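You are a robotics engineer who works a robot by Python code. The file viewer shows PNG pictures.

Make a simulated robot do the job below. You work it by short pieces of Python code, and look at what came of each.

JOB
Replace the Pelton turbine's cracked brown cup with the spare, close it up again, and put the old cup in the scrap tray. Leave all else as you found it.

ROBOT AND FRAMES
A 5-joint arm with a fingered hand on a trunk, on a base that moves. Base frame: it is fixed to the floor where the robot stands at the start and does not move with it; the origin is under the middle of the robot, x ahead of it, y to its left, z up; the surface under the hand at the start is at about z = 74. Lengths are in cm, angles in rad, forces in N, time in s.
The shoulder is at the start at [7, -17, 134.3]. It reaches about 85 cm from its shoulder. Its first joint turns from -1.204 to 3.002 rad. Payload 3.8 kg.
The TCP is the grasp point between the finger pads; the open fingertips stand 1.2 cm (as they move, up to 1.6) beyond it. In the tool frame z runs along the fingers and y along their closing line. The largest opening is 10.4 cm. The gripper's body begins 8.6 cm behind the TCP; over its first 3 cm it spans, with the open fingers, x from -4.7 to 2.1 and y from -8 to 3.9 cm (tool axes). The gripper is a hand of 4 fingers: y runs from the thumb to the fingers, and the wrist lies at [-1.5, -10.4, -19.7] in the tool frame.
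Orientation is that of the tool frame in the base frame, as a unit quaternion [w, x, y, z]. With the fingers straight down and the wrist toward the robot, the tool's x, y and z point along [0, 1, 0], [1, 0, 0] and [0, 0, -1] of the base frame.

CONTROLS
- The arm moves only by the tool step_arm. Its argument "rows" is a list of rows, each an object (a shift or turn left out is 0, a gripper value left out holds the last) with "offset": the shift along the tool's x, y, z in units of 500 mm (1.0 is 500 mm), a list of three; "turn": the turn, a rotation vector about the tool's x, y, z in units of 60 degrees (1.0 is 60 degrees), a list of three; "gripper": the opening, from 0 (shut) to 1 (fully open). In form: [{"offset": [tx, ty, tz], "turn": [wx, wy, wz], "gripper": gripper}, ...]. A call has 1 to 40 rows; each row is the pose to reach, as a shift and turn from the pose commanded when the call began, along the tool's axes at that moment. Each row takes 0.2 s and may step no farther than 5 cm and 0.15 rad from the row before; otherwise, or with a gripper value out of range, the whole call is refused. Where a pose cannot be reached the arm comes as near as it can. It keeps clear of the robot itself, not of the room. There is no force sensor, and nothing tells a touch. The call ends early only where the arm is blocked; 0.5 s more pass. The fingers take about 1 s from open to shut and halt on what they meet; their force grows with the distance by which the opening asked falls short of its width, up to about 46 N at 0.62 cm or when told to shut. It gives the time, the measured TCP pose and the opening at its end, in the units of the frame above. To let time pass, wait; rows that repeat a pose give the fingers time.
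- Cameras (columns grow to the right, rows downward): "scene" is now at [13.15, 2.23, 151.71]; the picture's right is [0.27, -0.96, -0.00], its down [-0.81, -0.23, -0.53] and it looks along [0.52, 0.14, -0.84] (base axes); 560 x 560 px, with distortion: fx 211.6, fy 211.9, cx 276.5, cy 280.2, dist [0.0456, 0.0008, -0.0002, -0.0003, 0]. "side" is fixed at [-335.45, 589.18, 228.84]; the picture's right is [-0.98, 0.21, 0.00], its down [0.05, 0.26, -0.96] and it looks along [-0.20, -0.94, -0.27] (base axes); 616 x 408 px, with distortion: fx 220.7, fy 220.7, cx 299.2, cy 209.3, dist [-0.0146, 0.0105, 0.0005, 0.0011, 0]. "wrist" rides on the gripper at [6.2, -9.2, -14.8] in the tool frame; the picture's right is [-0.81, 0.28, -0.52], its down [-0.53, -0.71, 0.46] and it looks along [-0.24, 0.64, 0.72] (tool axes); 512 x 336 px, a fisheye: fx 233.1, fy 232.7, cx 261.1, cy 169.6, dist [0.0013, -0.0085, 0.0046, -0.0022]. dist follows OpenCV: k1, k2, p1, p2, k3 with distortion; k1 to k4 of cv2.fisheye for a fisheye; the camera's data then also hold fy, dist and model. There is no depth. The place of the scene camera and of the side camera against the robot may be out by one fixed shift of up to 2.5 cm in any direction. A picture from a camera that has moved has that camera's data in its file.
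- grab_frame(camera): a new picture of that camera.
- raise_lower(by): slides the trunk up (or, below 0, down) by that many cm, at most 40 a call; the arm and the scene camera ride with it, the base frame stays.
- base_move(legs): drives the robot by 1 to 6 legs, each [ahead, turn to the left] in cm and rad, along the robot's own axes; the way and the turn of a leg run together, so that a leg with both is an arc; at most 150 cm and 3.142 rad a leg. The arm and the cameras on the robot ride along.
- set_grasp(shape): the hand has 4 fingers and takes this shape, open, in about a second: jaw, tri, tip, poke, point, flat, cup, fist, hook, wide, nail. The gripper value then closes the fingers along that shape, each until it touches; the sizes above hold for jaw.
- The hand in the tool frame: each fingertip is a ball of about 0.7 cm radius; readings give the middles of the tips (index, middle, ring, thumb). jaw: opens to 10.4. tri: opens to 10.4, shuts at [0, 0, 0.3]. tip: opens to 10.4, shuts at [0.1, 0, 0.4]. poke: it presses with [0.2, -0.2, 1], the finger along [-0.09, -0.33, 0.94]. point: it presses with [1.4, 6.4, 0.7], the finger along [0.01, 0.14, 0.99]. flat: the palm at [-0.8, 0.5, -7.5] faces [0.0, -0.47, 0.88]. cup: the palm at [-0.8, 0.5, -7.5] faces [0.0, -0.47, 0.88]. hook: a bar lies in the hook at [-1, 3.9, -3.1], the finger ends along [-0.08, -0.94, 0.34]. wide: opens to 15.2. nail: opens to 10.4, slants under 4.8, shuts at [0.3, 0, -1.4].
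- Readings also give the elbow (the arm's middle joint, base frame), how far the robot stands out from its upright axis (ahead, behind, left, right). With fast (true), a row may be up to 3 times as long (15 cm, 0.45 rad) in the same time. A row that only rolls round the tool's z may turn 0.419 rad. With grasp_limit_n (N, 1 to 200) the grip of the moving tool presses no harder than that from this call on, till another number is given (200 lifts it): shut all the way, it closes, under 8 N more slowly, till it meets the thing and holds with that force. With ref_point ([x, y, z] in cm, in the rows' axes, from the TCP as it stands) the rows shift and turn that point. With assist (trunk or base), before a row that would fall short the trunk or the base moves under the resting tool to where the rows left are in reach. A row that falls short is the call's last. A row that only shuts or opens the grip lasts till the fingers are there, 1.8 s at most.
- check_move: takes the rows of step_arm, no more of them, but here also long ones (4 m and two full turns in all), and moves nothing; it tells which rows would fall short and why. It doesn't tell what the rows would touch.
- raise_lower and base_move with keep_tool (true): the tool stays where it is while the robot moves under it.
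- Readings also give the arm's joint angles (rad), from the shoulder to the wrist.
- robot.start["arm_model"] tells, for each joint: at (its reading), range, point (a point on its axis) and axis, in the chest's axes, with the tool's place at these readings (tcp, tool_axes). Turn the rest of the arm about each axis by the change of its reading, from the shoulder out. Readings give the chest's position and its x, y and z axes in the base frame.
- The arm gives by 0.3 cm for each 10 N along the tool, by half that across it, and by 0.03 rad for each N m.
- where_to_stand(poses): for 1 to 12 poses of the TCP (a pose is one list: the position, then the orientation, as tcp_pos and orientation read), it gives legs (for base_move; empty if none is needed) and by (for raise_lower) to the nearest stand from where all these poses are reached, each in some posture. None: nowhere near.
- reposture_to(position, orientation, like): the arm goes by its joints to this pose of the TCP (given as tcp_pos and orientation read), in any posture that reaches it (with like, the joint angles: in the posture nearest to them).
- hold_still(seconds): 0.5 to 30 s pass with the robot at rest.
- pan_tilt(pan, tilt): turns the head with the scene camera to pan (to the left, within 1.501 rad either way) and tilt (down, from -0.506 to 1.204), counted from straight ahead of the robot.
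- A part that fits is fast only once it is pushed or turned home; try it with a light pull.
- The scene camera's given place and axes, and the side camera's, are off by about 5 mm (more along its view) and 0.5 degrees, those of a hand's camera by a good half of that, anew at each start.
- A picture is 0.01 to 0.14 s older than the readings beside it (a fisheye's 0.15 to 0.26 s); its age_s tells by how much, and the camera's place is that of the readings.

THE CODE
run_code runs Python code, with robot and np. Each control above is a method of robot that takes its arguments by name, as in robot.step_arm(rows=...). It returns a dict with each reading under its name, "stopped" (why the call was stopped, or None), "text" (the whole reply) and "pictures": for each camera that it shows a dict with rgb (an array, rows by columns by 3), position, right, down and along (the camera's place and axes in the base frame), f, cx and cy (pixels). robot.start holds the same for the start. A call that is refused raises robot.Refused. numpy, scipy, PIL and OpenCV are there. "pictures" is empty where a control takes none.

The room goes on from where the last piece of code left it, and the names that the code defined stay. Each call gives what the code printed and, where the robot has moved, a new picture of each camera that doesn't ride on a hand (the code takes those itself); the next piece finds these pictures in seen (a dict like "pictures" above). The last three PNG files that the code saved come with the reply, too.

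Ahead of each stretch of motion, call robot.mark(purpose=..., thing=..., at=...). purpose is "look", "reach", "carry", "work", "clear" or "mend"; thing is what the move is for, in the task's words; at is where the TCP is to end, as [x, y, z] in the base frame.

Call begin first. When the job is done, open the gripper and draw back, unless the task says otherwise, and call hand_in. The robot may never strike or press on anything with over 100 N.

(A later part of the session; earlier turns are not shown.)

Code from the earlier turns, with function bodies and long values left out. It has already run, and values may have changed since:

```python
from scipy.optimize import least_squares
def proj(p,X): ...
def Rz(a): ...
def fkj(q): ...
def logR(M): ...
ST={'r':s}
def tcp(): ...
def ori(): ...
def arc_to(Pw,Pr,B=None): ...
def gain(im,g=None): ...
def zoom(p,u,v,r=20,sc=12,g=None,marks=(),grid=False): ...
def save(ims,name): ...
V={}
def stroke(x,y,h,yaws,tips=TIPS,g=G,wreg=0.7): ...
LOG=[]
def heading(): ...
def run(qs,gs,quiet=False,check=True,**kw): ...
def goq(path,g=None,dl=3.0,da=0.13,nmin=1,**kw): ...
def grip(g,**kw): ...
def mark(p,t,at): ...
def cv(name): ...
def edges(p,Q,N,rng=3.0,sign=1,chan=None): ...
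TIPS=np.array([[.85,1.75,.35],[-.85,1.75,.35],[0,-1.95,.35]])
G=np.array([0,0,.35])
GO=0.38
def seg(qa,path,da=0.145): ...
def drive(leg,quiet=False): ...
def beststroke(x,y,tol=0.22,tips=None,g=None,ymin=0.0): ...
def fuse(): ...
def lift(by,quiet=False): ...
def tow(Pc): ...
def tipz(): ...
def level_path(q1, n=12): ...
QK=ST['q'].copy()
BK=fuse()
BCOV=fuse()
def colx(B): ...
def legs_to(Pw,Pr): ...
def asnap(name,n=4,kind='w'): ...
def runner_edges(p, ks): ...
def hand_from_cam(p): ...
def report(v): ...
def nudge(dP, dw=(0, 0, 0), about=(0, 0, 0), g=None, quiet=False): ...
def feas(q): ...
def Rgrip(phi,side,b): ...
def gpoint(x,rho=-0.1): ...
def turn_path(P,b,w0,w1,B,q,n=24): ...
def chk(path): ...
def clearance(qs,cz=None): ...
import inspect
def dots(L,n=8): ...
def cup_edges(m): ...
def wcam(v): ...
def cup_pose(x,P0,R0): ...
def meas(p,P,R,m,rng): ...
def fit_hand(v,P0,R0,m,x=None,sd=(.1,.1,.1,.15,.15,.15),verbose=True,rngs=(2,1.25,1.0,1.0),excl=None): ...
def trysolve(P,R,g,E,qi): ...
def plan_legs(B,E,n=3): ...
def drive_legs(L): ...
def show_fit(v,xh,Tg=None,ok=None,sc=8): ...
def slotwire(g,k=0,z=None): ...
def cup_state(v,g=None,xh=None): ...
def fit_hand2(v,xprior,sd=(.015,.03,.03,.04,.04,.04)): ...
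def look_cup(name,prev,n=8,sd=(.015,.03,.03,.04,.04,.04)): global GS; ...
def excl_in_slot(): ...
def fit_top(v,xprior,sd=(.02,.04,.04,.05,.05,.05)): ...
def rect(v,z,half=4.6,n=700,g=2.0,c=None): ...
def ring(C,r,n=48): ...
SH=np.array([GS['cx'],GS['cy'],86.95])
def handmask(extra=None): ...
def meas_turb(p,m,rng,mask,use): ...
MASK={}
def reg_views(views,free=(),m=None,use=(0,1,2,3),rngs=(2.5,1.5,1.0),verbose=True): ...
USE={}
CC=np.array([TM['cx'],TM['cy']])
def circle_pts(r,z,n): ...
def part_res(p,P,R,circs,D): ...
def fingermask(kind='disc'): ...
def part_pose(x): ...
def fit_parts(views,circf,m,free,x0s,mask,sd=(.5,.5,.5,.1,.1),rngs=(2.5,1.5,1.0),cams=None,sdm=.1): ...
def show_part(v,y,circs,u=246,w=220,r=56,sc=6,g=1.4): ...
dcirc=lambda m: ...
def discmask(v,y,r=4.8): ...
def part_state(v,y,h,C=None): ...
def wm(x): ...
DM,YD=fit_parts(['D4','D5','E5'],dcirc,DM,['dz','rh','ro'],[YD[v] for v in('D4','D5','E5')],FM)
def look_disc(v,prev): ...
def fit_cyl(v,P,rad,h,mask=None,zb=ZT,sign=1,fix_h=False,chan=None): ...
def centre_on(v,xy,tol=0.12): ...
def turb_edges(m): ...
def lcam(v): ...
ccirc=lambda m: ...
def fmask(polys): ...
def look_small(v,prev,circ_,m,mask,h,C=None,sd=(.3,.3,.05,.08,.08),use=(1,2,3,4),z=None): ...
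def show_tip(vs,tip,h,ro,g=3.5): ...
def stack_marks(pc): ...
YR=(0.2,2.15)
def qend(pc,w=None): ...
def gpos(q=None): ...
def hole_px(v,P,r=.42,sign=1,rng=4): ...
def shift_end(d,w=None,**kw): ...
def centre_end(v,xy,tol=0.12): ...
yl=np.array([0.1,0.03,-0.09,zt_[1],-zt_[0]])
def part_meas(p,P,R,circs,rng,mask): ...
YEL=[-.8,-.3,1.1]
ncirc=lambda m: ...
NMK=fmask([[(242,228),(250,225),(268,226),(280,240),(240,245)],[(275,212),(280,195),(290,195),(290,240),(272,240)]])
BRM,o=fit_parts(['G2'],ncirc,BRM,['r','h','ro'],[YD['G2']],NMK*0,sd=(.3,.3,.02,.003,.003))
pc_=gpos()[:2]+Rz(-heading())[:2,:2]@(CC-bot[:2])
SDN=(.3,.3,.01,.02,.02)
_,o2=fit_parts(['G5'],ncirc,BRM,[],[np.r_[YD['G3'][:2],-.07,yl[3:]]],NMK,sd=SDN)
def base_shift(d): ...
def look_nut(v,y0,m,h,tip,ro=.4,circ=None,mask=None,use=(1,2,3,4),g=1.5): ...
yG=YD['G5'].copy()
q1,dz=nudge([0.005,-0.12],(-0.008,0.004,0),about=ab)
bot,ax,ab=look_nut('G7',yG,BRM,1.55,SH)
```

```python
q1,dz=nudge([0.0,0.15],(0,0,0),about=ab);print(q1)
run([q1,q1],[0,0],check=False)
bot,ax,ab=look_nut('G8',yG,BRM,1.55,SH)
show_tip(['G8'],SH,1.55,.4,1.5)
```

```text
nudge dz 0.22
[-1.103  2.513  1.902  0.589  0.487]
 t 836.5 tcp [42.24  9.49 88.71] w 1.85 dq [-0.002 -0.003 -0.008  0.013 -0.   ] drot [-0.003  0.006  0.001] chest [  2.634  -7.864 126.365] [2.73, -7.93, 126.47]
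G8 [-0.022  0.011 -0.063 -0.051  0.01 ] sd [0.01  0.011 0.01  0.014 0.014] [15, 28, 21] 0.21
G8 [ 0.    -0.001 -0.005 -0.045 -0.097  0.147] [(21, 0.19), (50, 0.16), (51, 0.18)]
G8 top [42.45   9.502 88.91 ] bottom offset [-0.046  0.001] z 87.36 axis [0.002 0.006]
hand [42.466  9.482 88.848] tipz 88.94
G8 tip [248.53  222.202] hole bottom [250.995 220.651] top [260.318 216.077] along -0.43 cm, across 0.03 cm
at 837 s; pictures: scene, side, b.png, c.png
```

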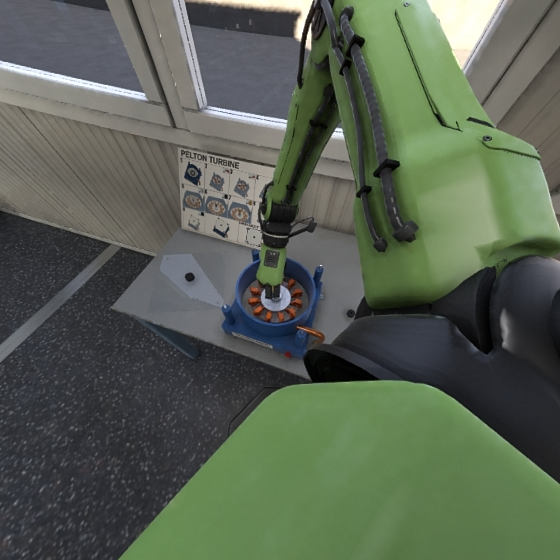

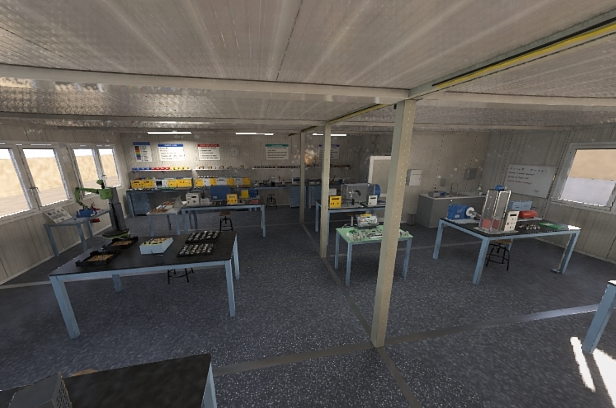

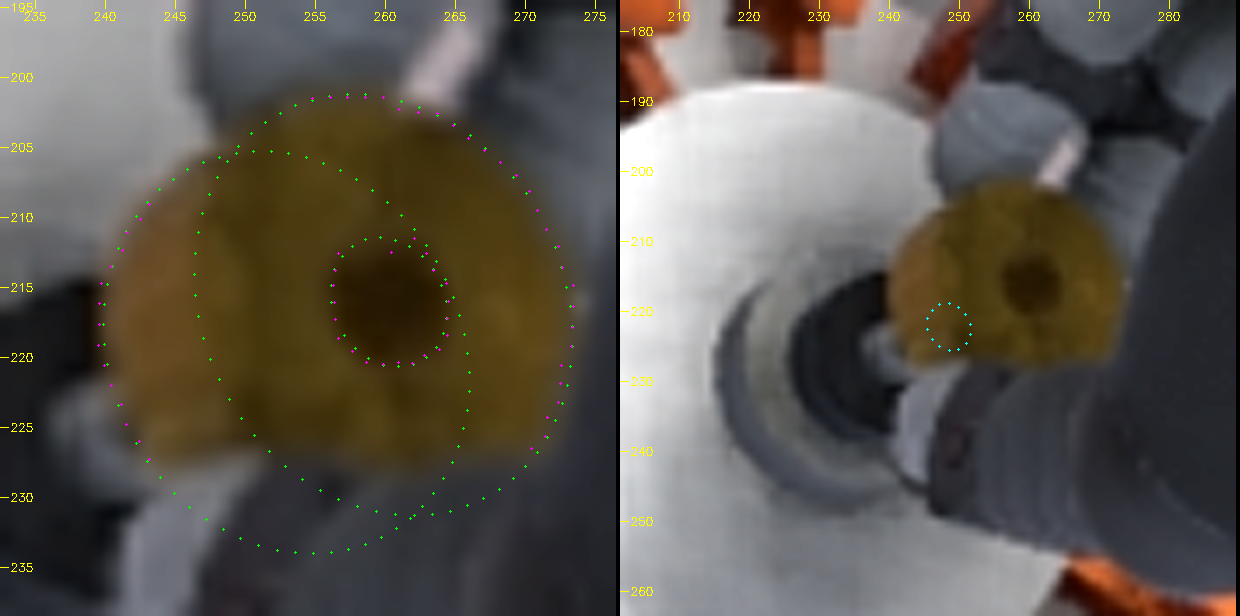

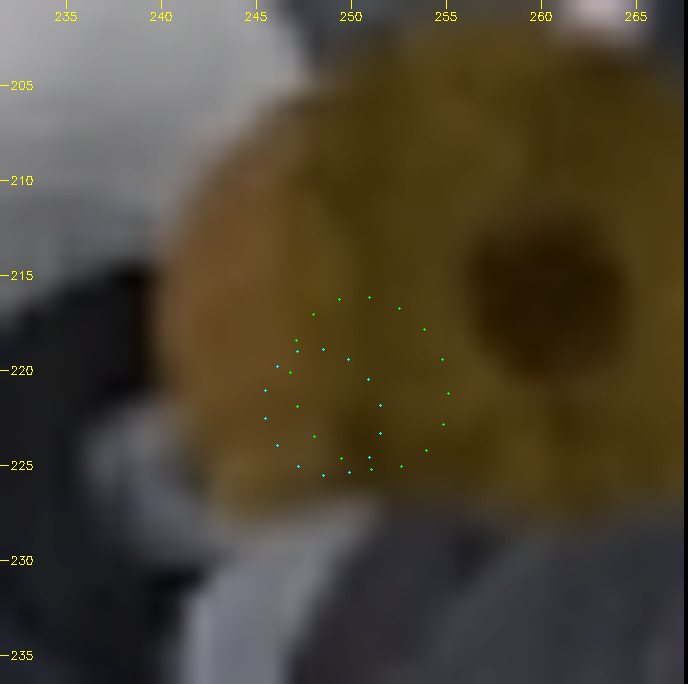

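```python
mark('work','brass nut',[CC[0],CC[1],87.4])
lift(-0.85)
bot,ax,ab=look_nut('G9',yG,BRM,1.55,SH)
show_tip(['G8','G9'],SH,1.55,.4,1.5)
```

```text
lift t 837.2 tcp [42.36  9.35 87.89] w 1.85 dq [-0.005 -0.003 -0.008  0.01  -0.002] drot [-0.002  0.005 -0.001] chest [  2.755  -8.005 125.545] [2.7, -7.83, 125.59]
G9 [-0.019  0.013 -0.065 -0.054  0.006] sd [0.012 0.011 0.01  0.014 0.018] [15, 28, 15] 0.24
G9 [ 0.002 -0.    -0.007  0.096 -0.09   0.098] [(22, 0.18), (45, 0.19), (48, 0.18)]
G9 top [42.476  9.449 88.015] bottom offset [-0.021 -0.044] z 86.46 axis [0.003 0.002]
hand [42.494  9.432 87.95 ] tipz 88.03
G8 tip [248.53  222.202] hole bottom [250.995 220.651] top [260.318 216.077] along -0.43 cm, across 0.03 cm
G9 tip [254.158 219.69 ] hole bottom [251.061 220.581] top [260.309 216.026] along 0.48 cm, across 0.05 cm
at 837 s; pictures: scene, side, b.png, c.png
```

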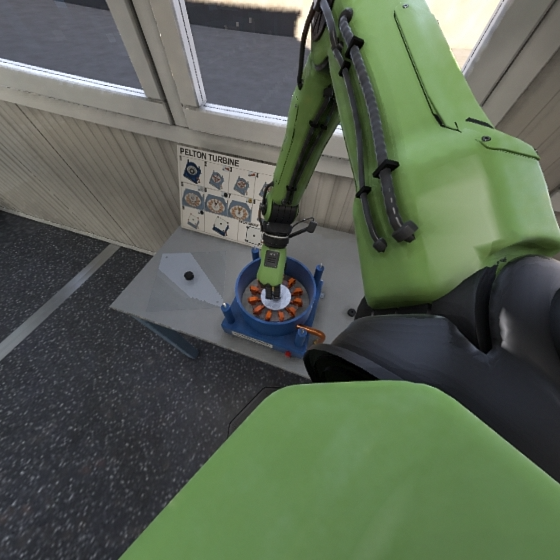

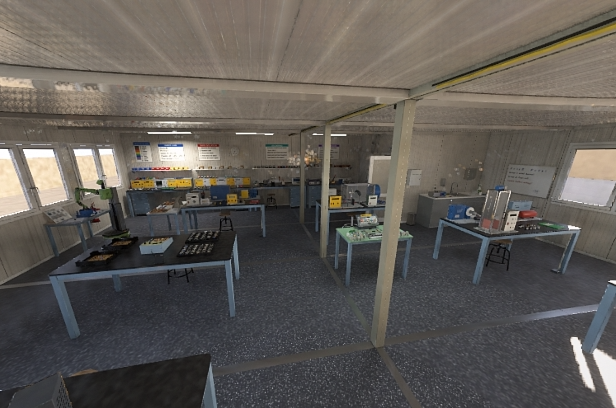

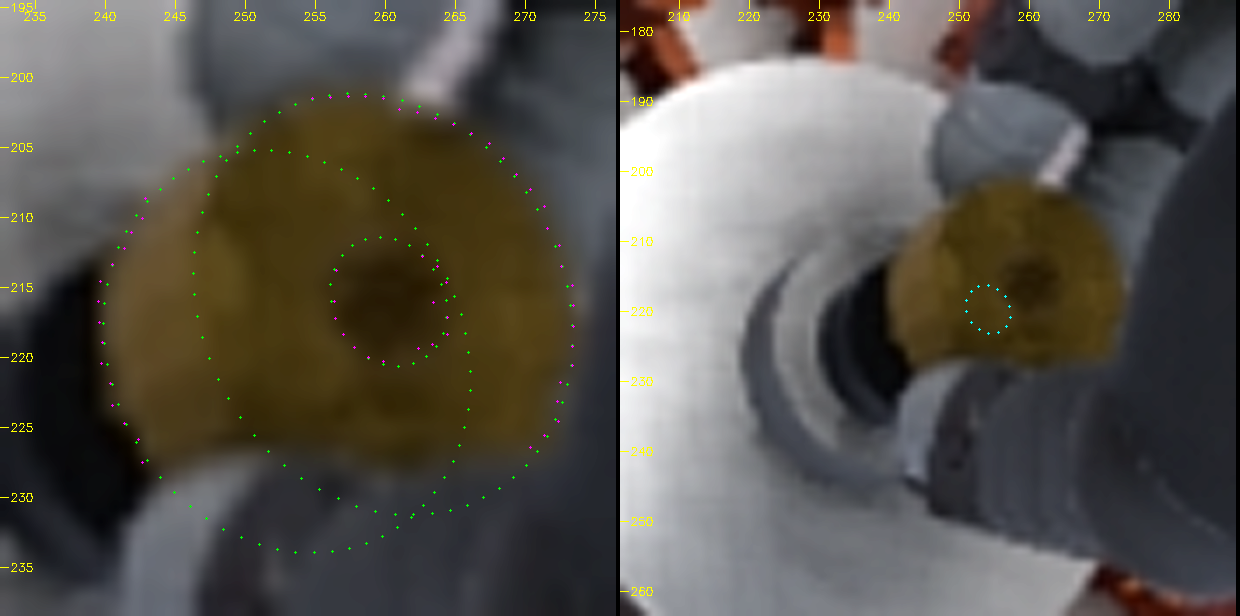

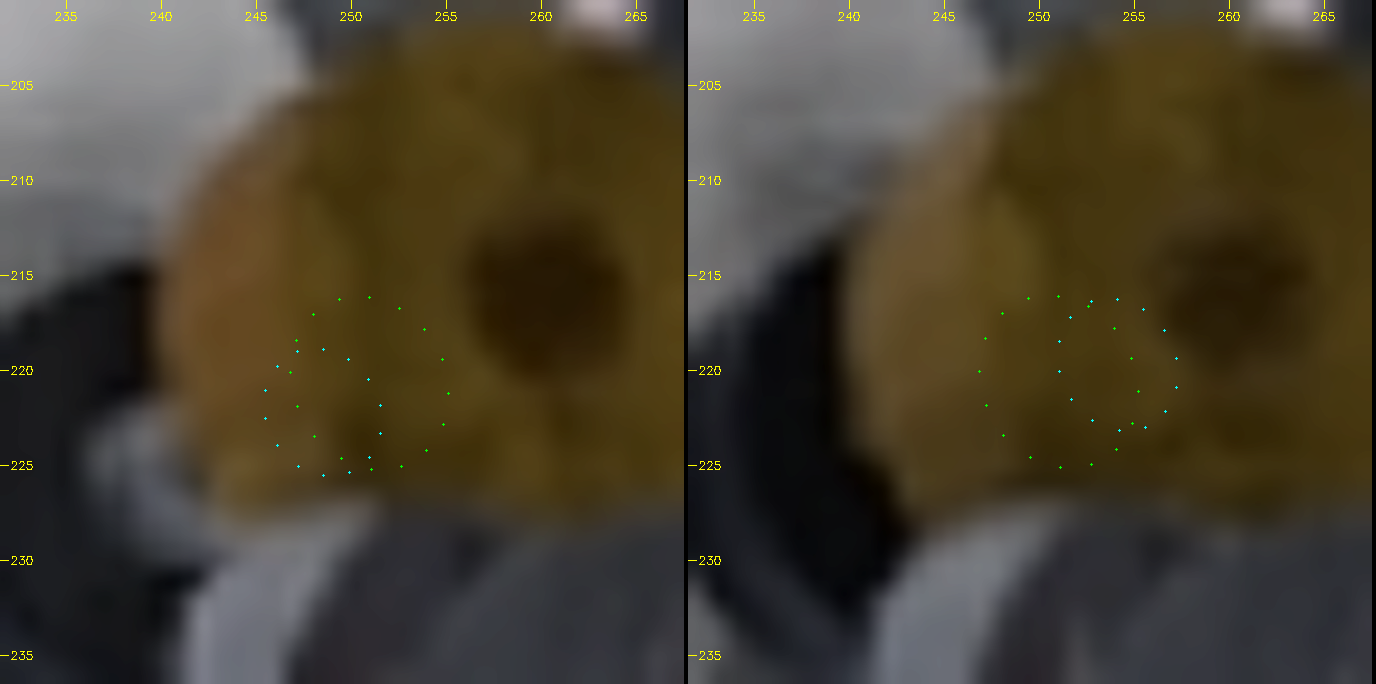

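```python
lift(-0.62)
bot,ax,ab=look_nut('G10',yG,BRM,1.55,SH)
show_tip(['G9','G10'],SH,1.55,.4,1.8)
def nut_z(v,y0,C,m=None,circ=None,mask=None,sel=None):
    # height of a nut known to stand upright on the axis C
    m=BRM if m is None else m;circ=ncirc if circ is None else circ;mask=NMK if mask is None else mask;pc=cv(v);x=np.array([0,0,y0])
    for rng in(3,1.5,1):
        D=part_meas(pc,np.r_[C[:2]+x[:2],x[2]],np.eye(3),circ(m),rng,mask)
        x=least_squares(lambda x:np.r_[part_res(pc,np.r_[C[:2]+x[:2],x[2]],np.eye(3),circ(m),D)/.3,x[:2]/.01],x,loss='cauchy',f_scale=1.5).x
    return x[2]
print({v:round(nut_z(v,z,CC),3) for v,z in(('G9',88),('G10',87.5),('B3',87.1),('B2',87.1))})
```

```text
lift t 837.9 tcp [42.27  9.48 87.35] w 1.85 dq [-0.005 -0.005 -0.008  0.01  -0.002] drot [-0.002  0.005 -0.001] chest [  2.665  -7.876 125.005] [2.65, -7.87, 125.05]
G10 [-0.072  0.015 -0.064 -0.092  0.016] sd [0.01  0.013 0.01  0.02  0.015] [15, 28, 21] 0.24
G10 [-0.001 -0.001 -0.008 -0.032 -0.121 -0.088] [(22, 0.17), (46, 0.22), (47, 0.18)]
G10 top [42.425  9.515 87.474] bottom offset [-0.13   0.001] z 85.93 axis [0.04  0.015]
hand [42.448  9.445 87.412] tipz 87.40
G9 tip [254.158 219.69 ] hole bottom [251.061 220.581] top [260.309 216.026] along 0.48 cm, across 0.05 cm
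G10 tip [257.04  218.485] hole bottom [251.652 220.201] top [260.843 216.33 ] along 0.88 cm, across 0.04 cm
{'G9': np.float64(88.048), 'G10': np.float64(87.606), 'B3': np.float64(87.157), 'B2': np.float64(87.079)}
at 838 s; pictures: scene, side, b.png, c.png
```

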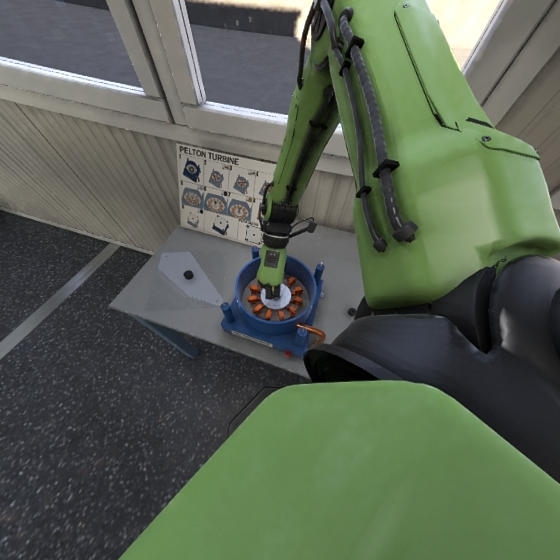

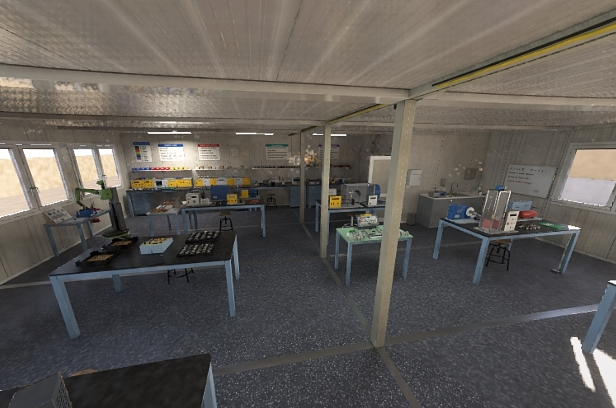

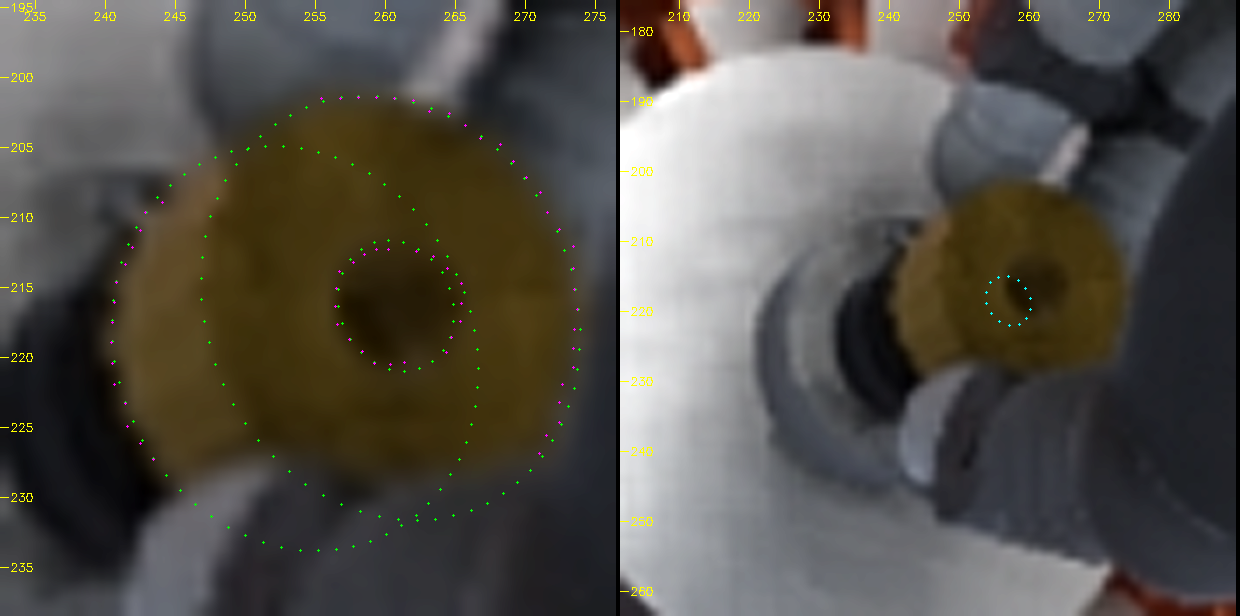

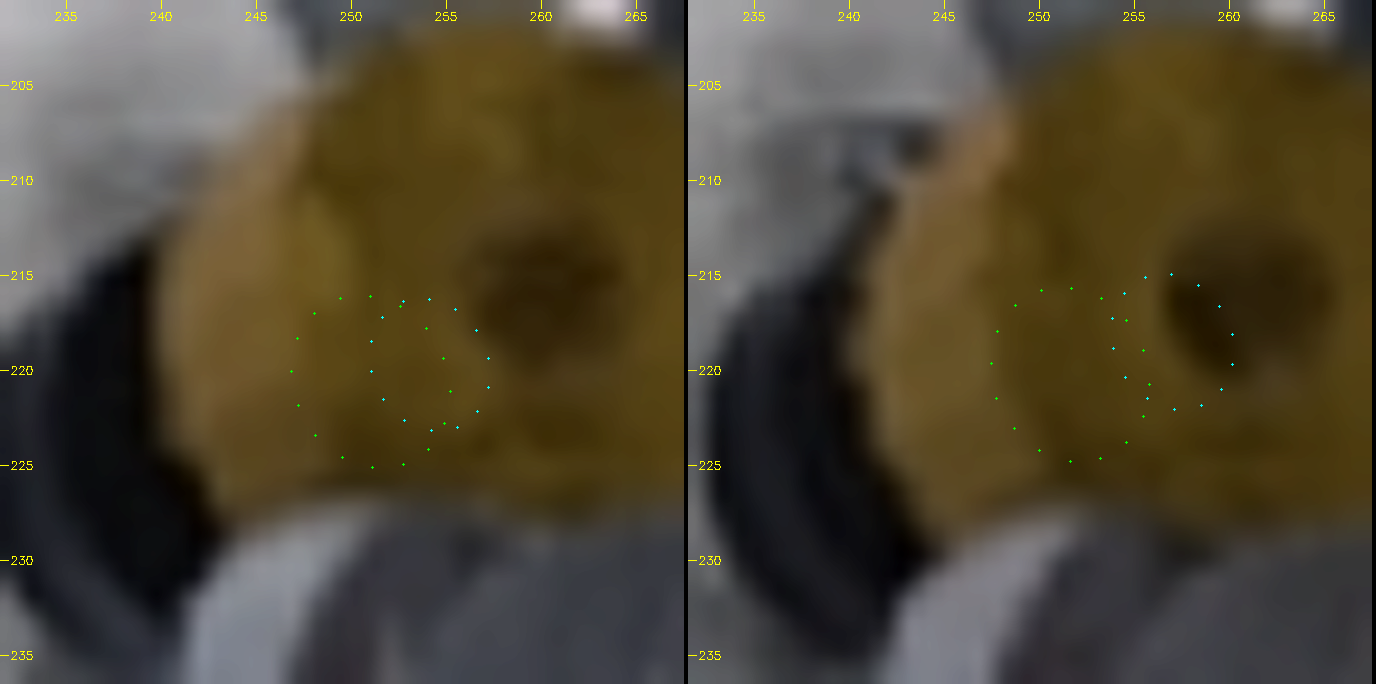

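```python
PC=gpos();HH=-PC[2];print(PC)
def plan_cw(h,y1=2.15,y0=0.2):
    ys=np.linspace(y0,y1,32);o=stroke(PC[0],PC[1],h,ys,TIPS,G)
    assert all(k[3] for k in o),('limit',o[-1][0]);return [k[0] for k in o],max(np.abs(k[1]).max() for k in o)
for h in(HH,HH+.25,HH+.5):
    S_,m_=plan_cw(h);print(h,m_,S_[-1],S_[0])
SK,_=plan_cw(HH);print(ST['q']-SK[-1])
ANG=0
def report_turn():
    Rw=Rz(heading())@fkj(ST['q'])[1];dev=tcp()-tow(fkj(ST['q'])[0]);T_=np.array(ST['r']['fingertips'])[[0,1,3],:2]
    tw=np.arctan2(*(T_[:2].mean(0)-T_[2]))
    print('turned %.1f'%ANG,'dev',dev,'drot',logR(ori()@Rw.T),'w',ST['r']['gripper_width'],T_.tolist(),'twist %.2f'%tw)
def turn_cw(first=False,force=12,dh=0.0,upto=0,pull=0):
    global ANG,HH,SK
    if not first:
        HH+=dh;SK,_=plan_cw(HH,*YR[::-1])
        b=seg(ST['q'],SK[3:]);run([ST['q']]+b,[GO]*(1+len(b)),quiet=True,check=False)
    path=SK[::-1][1:len(SK)-upto]
    f=seg(ST['q'],path);run(([] if first else [ST['q']])+f,[0]*((0 if first else 1)+len(f)),quiet=True,check=first,grasp_limit_n=force);ANG+=(YR[1]-YR[0])*(len(path)/31)
    report_turn()
YR=(0.2,2.15);GO=0.38
turn_cw(first=True)
def look_z(v,z,C,**kw):
    asnap(v,6);USE[v]=(1,2,3,4);MASK[v]=handmask();reg_views([v],verbose=False);zz=nut_z(v,z,C,**kw);print(v,'nut top %.3f'%zz,'hand',hand_from_cam(cv(v))[0]);return zz
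look_z('G11',87.55,CC)
save([zoom(wcam(v),254,215,28,8,g=1.8) for v in('G10','G11')],'b.png')
```

```text
[ 34.488 -26.116 -38.005]
38.00476708364572 0.22974162168294754 [-1.1    2.504  1.904  0.587  0.478] [-0.897  1.712  2.293 -0.412  1.698]
38.25476708364572 0.5246766775992455 [-1.105  2.512  1.909  0.569  0.482] [-0.892  1.671  2.268 -0.362  1.68 ]
38.50476708364572 0.6385474212160105 [-1.111  2.522  1.912  0.553  0.489] [-0.882  1.61   2.248 -0.319  1.639]
[-0.003  0.009 -0.003  0.002  0.009]
turned 1.9 dev [ 0.149 -0.1   -0.218] drot [-0.004  0.002  0.   ] w 1.85 [[0.88, 1.42], [-0.88, 1.34], [0.09, -1.83]] twist -0.03
G11 nut top 87.534 hand [42.622  9.379 87.345]
at 841 s; pictures: scene, side, b.png
```

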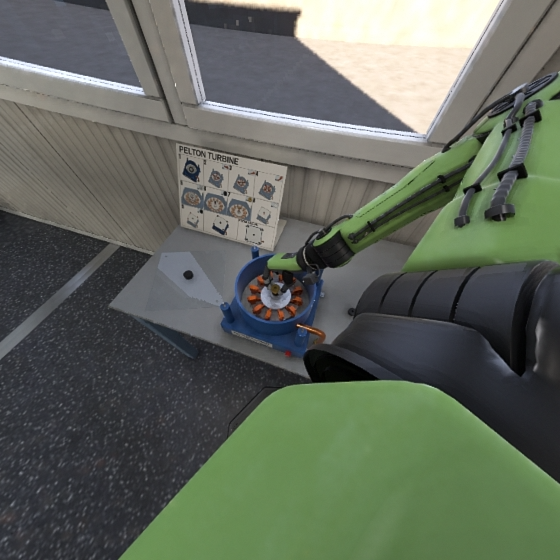

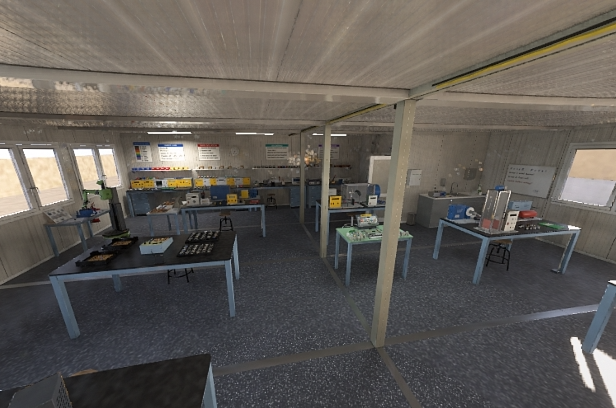

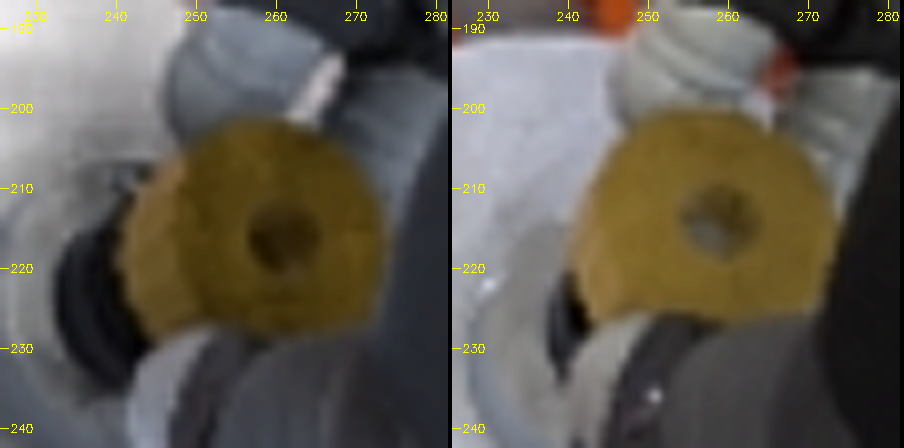

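```python
ZS={}
for k in range(4):
    turn_cw();ZS[ANG]=look_z('G%d'%(12+k),87.5,CC)
save([zoom(wcam(v),254,215,24,6,g=1.8) for v in('G11','G12','G13','G14','G15')],'b.png')
```

```text
turned 3.9 dev [ 0.109 -0.001 -0.148] drot [-0.     0.001 -0.004] w 1.68 [[0.83, 1.45], [-0.83, 1.53], [0.0, -1.76]] twist 0.00
G12 nut top 87.504 hand [42.541  9.387 87.324]
turned 5.8 dev [ 0.069  0.01  -0.178] drot [-0.007  0.006 -0.001] w 1.66 [[0.97, 1.42], [-0.92, 1.38], [0.09, -1.8]] twist -0.02
G13 nut top 87.461 hand [42.593  9.363 87.316]
turned 7.8 dev [ 0.04   0.12  -0.188] drot [-0.004 -0.    -0.002] w 1.77 [[0.86, 1.39], [-0.88, 1.42], [0.13, -1.76]] twist -0.04
G14 nut top 87.439 hand [42.55   9.427 87.339]
turned 9.8 dev [ 0.07   0.049 -0.168] drot [ 0.001  0.003 -0.   ] w 1.67 [[0.94, 1.39], [-0.9, 1.47], [0.04, -1.84]] twist -0.01
G15 nut top 87.401 hand [42.526  9.401 87.309]
at 877 s; pictures: scene, side, b.png
```

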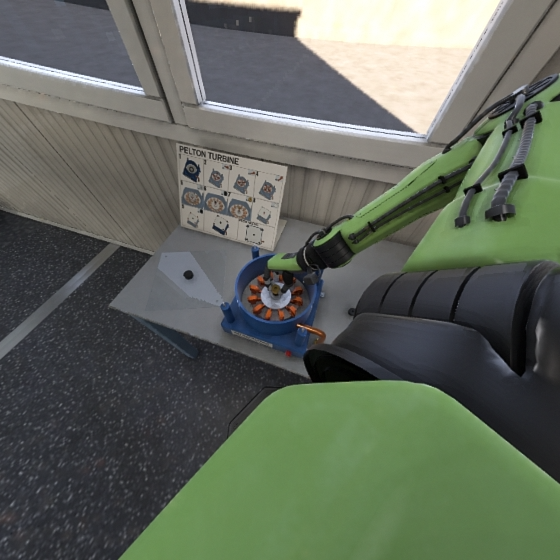

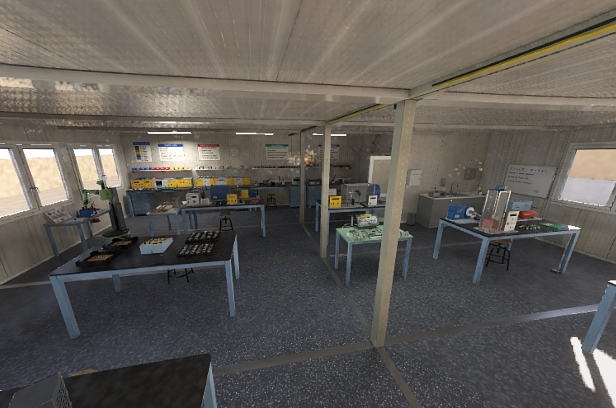

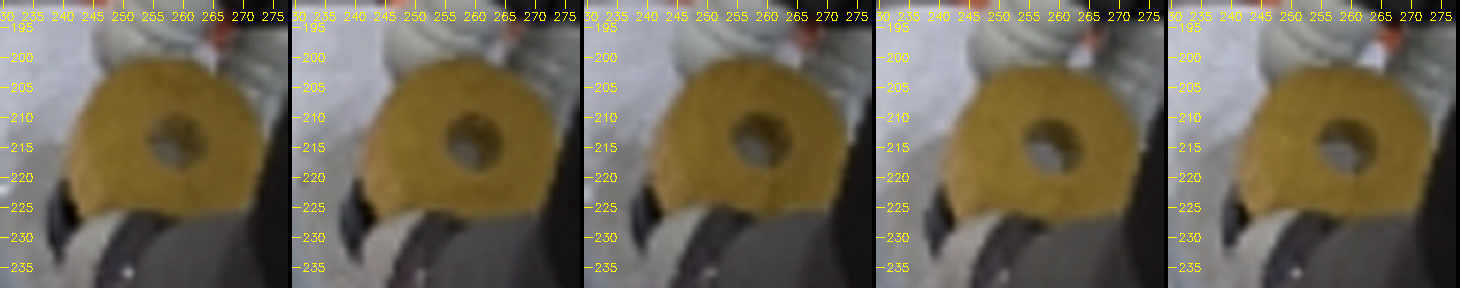

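```python
def turn_cw(first=False,force=12,drop=0.0,upto=0):
    global ANG
    if not first:
        b=seg(ST['q'],[q_ for q_ in SK[3:] if q_[4]<ST['q'][4]-.01]);run([ST['q']]+b,[GO]*(1+len(b)),quiet=True,check=False)
        if drop: lift(-drop,True)
    path=SK[::-1][1:len(SK)-upto]
    f=seg(ST['q'],path);run(([] if first else [ST['q']])+f,[0]*((0 if first else 1)+len(f)),quiet=True,check=first,grasp_limit_n=force);ANG+=(YR[1]-YR[0])*(len(path)/31)
    report_turn()
print(np.array(SK)[:,4])
for k in range(7):
    turn_cw(drop=0.35 if k==0 else 0);ZS[ANG]=look_z('G%d'%(16+k),87.3,CC)
save([zoom(wcam(v),254,215,24,6,g=1.8) for v in('G16','G18','G20','G21','G22')],'b.png')
```

```text
[1.698 1.661 1.62  1.577 1.533 1.487 1.441 1.393 1.345 1.3   1.219 1.226 1.144 1.032 0.982 0.934 0.894 0.854 0.815 0.776 0.737 0.701 0.667 0.636 0.608 0.584
 0.563 0.545 0.53  0.516 0.5   0.478]
turned 11.7 dev [-0.015  0.126 -0.093] drot [-0.003  0.004 -0.01 ] w 1.89 [[0.97, 1.42], [-0.89, 1.52], [-0.05, -1.75]] twist 0.03
G16 nut top 87.376 hand [42.535  9.377 86.992]
turned 13.6 dev [-0.02  -0.052 -0.113] drot [-0.001  0.007  0.002] w 1.69 [[0.78, 1.38], [-0.92, 1.5], [0.02, -1.8]] twist -0.03
G17 nut top 87.340 hand [42.511  9.409 86.977]
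turned 15.6 dev [ 0.005 -0.002 -0.123] drot [-0.006  0.004 -0.005] w 1.77 [[0.9, 1.37], [-0.91, 1.52], [0.02, -1.79]] twist -0.01
G18 nut top 87.287 hand [42.469  9.402 86.998]
turned 17.5 dev [ 0.025 -0.032 -0.183] drot [ 0.002  0.001 -0.004] w 1.79 [[0.94, 1.48], [-0.94, 1.49], [-0.15, -1.88]] twist 0.04
G19 nut top 87.274 hand [42.503  9.394 86.951]
turned 19.5 dev [ 0.1    0.15  -0.183] drot [-0.     0.001 -0.006] w 1.85 [[0.93, 1.47], [-0.89, 1.35], [0.08, -1.8]] twist -0.02
G20 nut top 87.215 hand [42.568  9.377 86.952]
turned 21.4 dev [ 0.     0.058 -0.163] drot [-0.003 -0.    -0.006] w 1.62 [[0.94, 1.47], [-0.83, 1.36], [0.09, -1.76]] twist -0.01
G21 nut top 87.186 hand [42.558  9.409 86.956]
turned 23.4 dev [ 0.11   0.048 -0.173] drot [-0.002  0.002 -0.004] w 1.76 [[0.84, 1.47], [-0.87, 1.41], [0.0, -1.83]] twist -0.00
G22 nut top 87.169 hand [42.525  9.412 86.976]
at 941 s; pictures: scene, side, b.png
```

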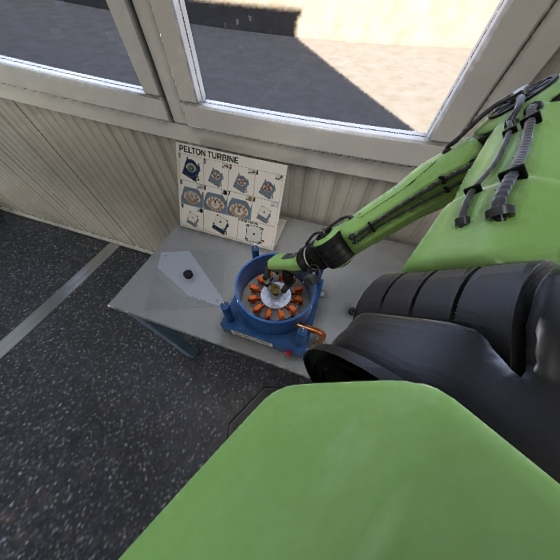

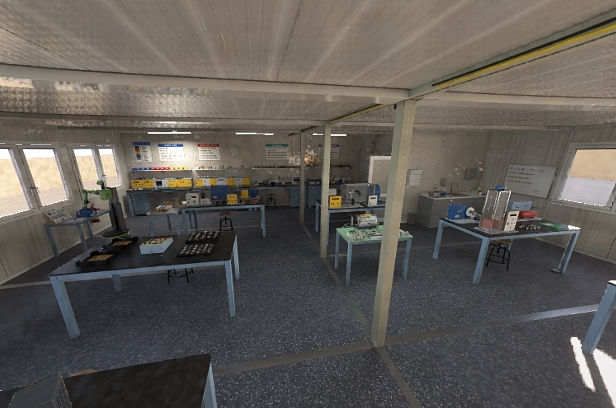

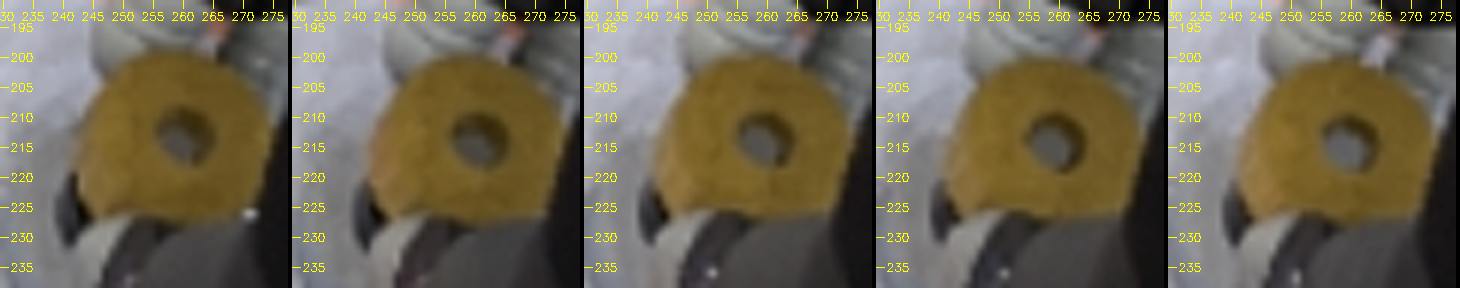

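```python
for k in range(2):
    turn_cw(force=20);ZS[ANG]=look_z('G%d'%(23+k),87.15,CC)
save([zoom(wcam(v),254,212,30,7,g=1.8) for v in('G22','G23','G24')],'b.png')
```

```text
turned 25.3 dev [ 0.13   0.078 -0.233] drot [-0.002 -0.    -0.004] w 1.55 [[0.93, 1.48], [-0.98, 1.41], [0.14, -1.66]] twist -0.05
G23 nut top 87.078 hand [42.559  9.405 86.957]
turned 27.3 dev [ 0.07  -0.032 -0.113] drot [-0.001  0.003  0.006] w 1.58 [[0.81, 1.39], [-0.83, 1.44], [-0.27, -1.74]] twist 0.08
G24 nut top 87.077 hand [42.462  9.387 87.01 ]
at 959 s; pictures: scene, side, b.png
```

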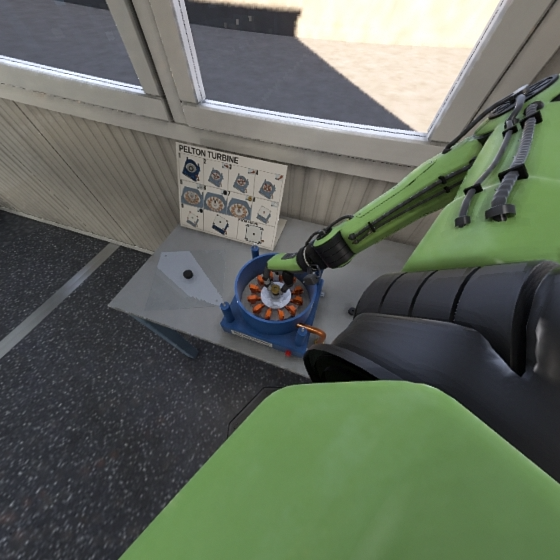

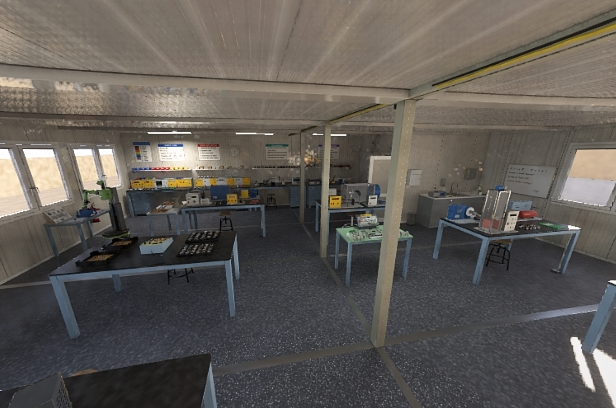

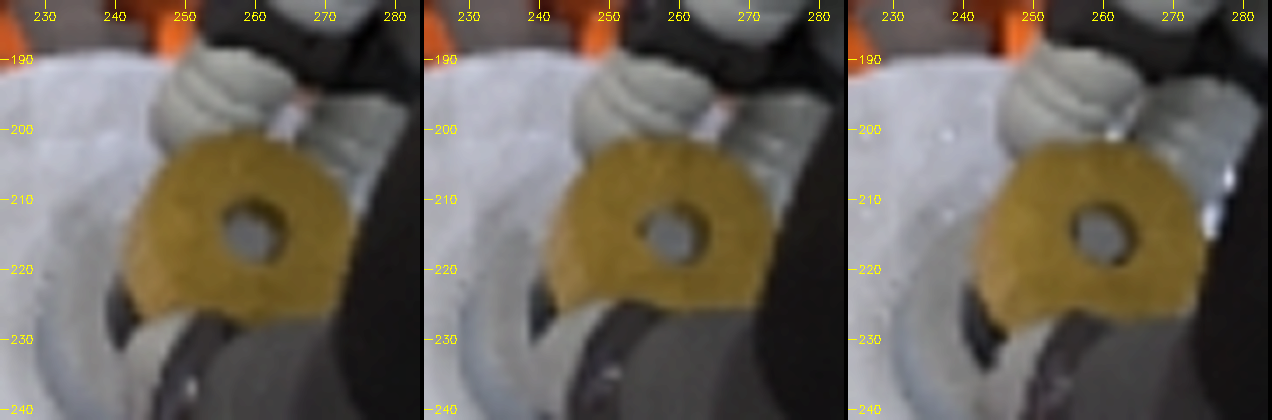

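```python
turn_cw(force=26,upto=19);look_z('G25',87.1,CC)
asnap('G25',8)
save([zoom(wcam(v),254,212,30,7,g=1.8) for v in('G24','G25')],'b.png')
for i in range(131,143): l=LOG[i];print(i,l[0],l[2],l[6],round(l[5],3),l[4],l[8][[0,1,3]].tolist())
print(BCOV,BK,QK,[k for k in V if k.startswith('K')])
```

```text
turned 28.1 dev [-0.091 -0.182 -0.159] drot [-0.004  0.011  0.014] w 1.26 [[1.04, 0.87], [-1.17, 1.42], [-0.59, -1.7]] twist 0.18
G25 nut top 87.082 hand [42.291  9.1   86.993]
131 [-1.11   2.422  1.886  0.581  0.501] [ 33.18 -17.73  75.29] 4.11 0.446 [ -9.65  -7.78 113.51] [[0.83, 2.89, 0.37], [-0.89, 2.79, 0.35], [-0.05, -2.74, 0.28]]
132 [-1.11   2.422  1.886  0.581  0.501] [ 33.15 -17.68  95.63] 4.1 0.446 [ -9.55  -7.68 133.95] [[0.92, 2.67, 0.42], [-0.89, 2.79, 0.35], [-0.05, -2.74, 0.28]]
133 [-1.11   2.422  1.886  0.581  0.501] [39.02  8.28 95.77] 4.1 0.928 [ -3.34  -2.84 134.06] [[0.92, 2.67, 0.42], [-0.89, 2.79, 0.35], [-0.05, -2.74, 0.28]]
134 [-0.944  2.148  1.91   0.448  0.955] [42.71  9.58 98.28] 4.95 0.928 [ -3.29  -2.77 134.06] [[0.95, 3.18, 0.44], [-0.8, 3.26, 0.35], [0.07, -3.26, 0.38]]
135 [-0.944  2.148  1.91   0.448  0.955] [42.68  9.6  91.39] 4.93 0.928 [ -3.27  -2.61 127.08] [[0.95, 3.18, 0.44], [-0.8, 3.26, 0.35], [0.07, -3.26, 0.38]]
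136 [-0.944  2.148  1.91   0.448  0.955] [42.67  9.61 91.36] 2.57 0.928 [ -3.26  -2.59 127.07] [[0.76, 2.05, 0.4], [-0.91, 1.7, 0.43], [-0.06, -2.17, 0.23]]
137 [-0.944  2.148  1.91   0.448  0.955] [42.58  9.55 94.69] 2.02 0.928 [ -3.28  -2.56 130.64] [[0.98, 2.03, 0.43], [-1.02, 1.51, 0.38], [-0.13, -2.03, 0.25]]
138 [-0.944  2.148  1.91   0.448  0.955] [44.85 43.38 94.87] 2.03 1.285 [  5.99  15.68 130.6 ] [[0.82, 1.87, 0.34], [-1.02, 1.51, 0.38], [0.01, -1.86, 0.27]]
139 [-0.944  2.148  1.91   0.448  0.955] [44.8  43.36 77.56] 2.03 1.285 [  5.99  15.9  113.43] [[0.82, 1.87, 0.34], [-0.93, 1.61, 0.38], [-0.12, -1.89, 0.25]]
140 [-0.944  2.148  1.91   0.448  0.955] [44.81 43.43 76.11] 2.12 1.285 [  6.02  15.9  111.96] [[0.82, 1.87, 0.34], [-0.75, 1.64, 0.3], [-0.12, -1.89, 0.25]]
141 [-0.944  2.148  1.91   0.448  0.955] [44.92 43.23 75.88] 4.94 1.285 [  6.06  15.83 111.68] [[0.88, 3.2, 0.37], [-0.8, 3.19, 0.45], [0.03, -3.38, 0.27]]
142 [-0.944  2.148  1.91   0.448  0.955] [44.88 43.37 95.85] 4.99 1.285 [  6.03  15.87 131.66] [[0.88, 3.2, 0.37], [-0.8, 3.19, 0.45], [0.03, -3.38, 0.27]]
[ 6.09  15.792  1.285] [-3.268 -2.715  0.928] [-0.944  2.148  1.91   0.448  0.955] ['K1', 'K2', 'K3', 'K3s', 'K4', 'K4s', 'K5', 'K5s', 'K6', 'K7', 'K8', 'K8s', 'K9', 'K9s']
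at 966 s; pictures: scene, side, b.png
```

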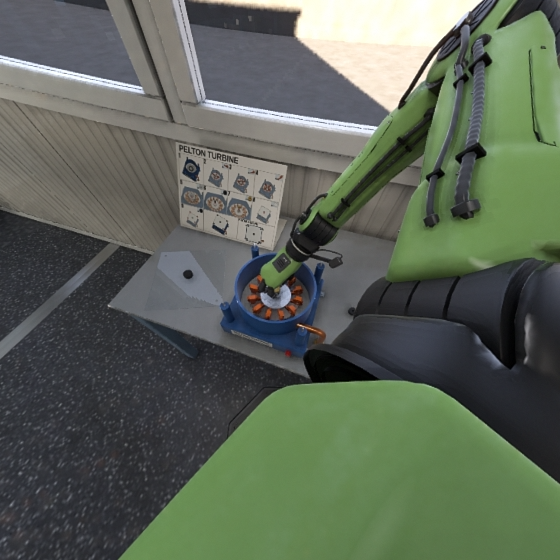

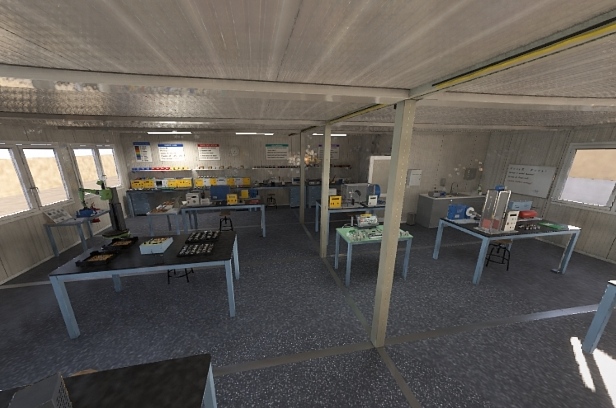

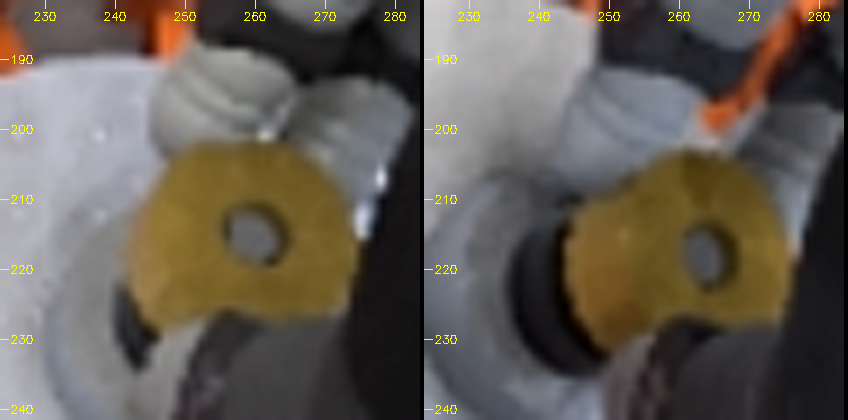

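```python
mark('clear','brass nut',[CC[0],CC[1],94.0])
grip(0.46)
lift(94.0-tipz())
asnap('G26',8)
KN=np.array([44.8,43.4,76.3])
mark('reach','cover',[KN[0],KN[1],75.95])
Pr=fkj(QK)[0];legs,E=legs_to(KN,Pr);print(legs,E,colx(E),Pr)
goq(level_path(QK,6),g=0.48)
drive_legs(legs)
lift(84.0-tipz())
p=asnap('H1',12);s=asnap('H1s',6,'s');pc=cv('H1');uv=proj(pc,KN)[0];print(uv,fuse())
save([zoom(pc,uv[0],uv[1],24,14,g=1.8,marks=[(proj(pc,ring(KN,1.5)),(0,255,0))]),gain(p['rgb'],1.3)],'a.png')
pc=cv('G26');uv=proj(pc,np.r_[CC,84])[0];save([zoom(pc,uv[0],uv[1],75,5,g=1.2)],'b.png')
```

```text
t 967.8 tcp [42.27  9.53 86.92] w 4.75 dq [-0.001 -0.002 -0.006  0.011  0.001] drot [0.001 0.007 0.003] chest [  2.689  -7.792 124.533] [2.65, -7.72, 124.61]
lift t 969.2 tcp [42.18  9.4  93.9 ] w 4.75 dq [-0.001 -0.002 -0.006  0.011  0.001] drot [-0.002  0.007  0.003] chest [  2.599  -7.922 131.513] [2.63, -7.95, 131.62]
[[20.74199718927124, 0.33891359772612445]] [ 9.594 11.579  1.4  ] 18.462876769498017 [ 37.342 -29.285 -35.812]
 t 970.0 tcp [46.45 10.51 95.84] w 4.9 dq [ 0.    -0.005 -0.002  0.004 -0.004] drot [0.005 0.003 0.003] chest [  2.667  -7.796 131.652] [2.66, -7.89, 131.59]
drive t 972.2 tcp [44.79 43.09 95.82] w 4.9 dq [ 0.    -0.001 -0.004  0.006  0.   ] drot [-0.002  0.003  0.001] chest [  9.571  11.284 131.632] [9.6, 11.28, 131.77]
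lift t 974.1 tcp [44.73 43.04 84.2 ] w 4.9 dq [ 0.    -0.001 -0.004  0.008  0.   ] drot [-0.002  0.003  0.001] chest [  9.511  11.234 120.012] [9.47, 11.28, 119.9]
[224.58  237.681] [ 9.511 11.28   1.4  ]
at 974 s; pictures: scene, side, a.png, b.png
```

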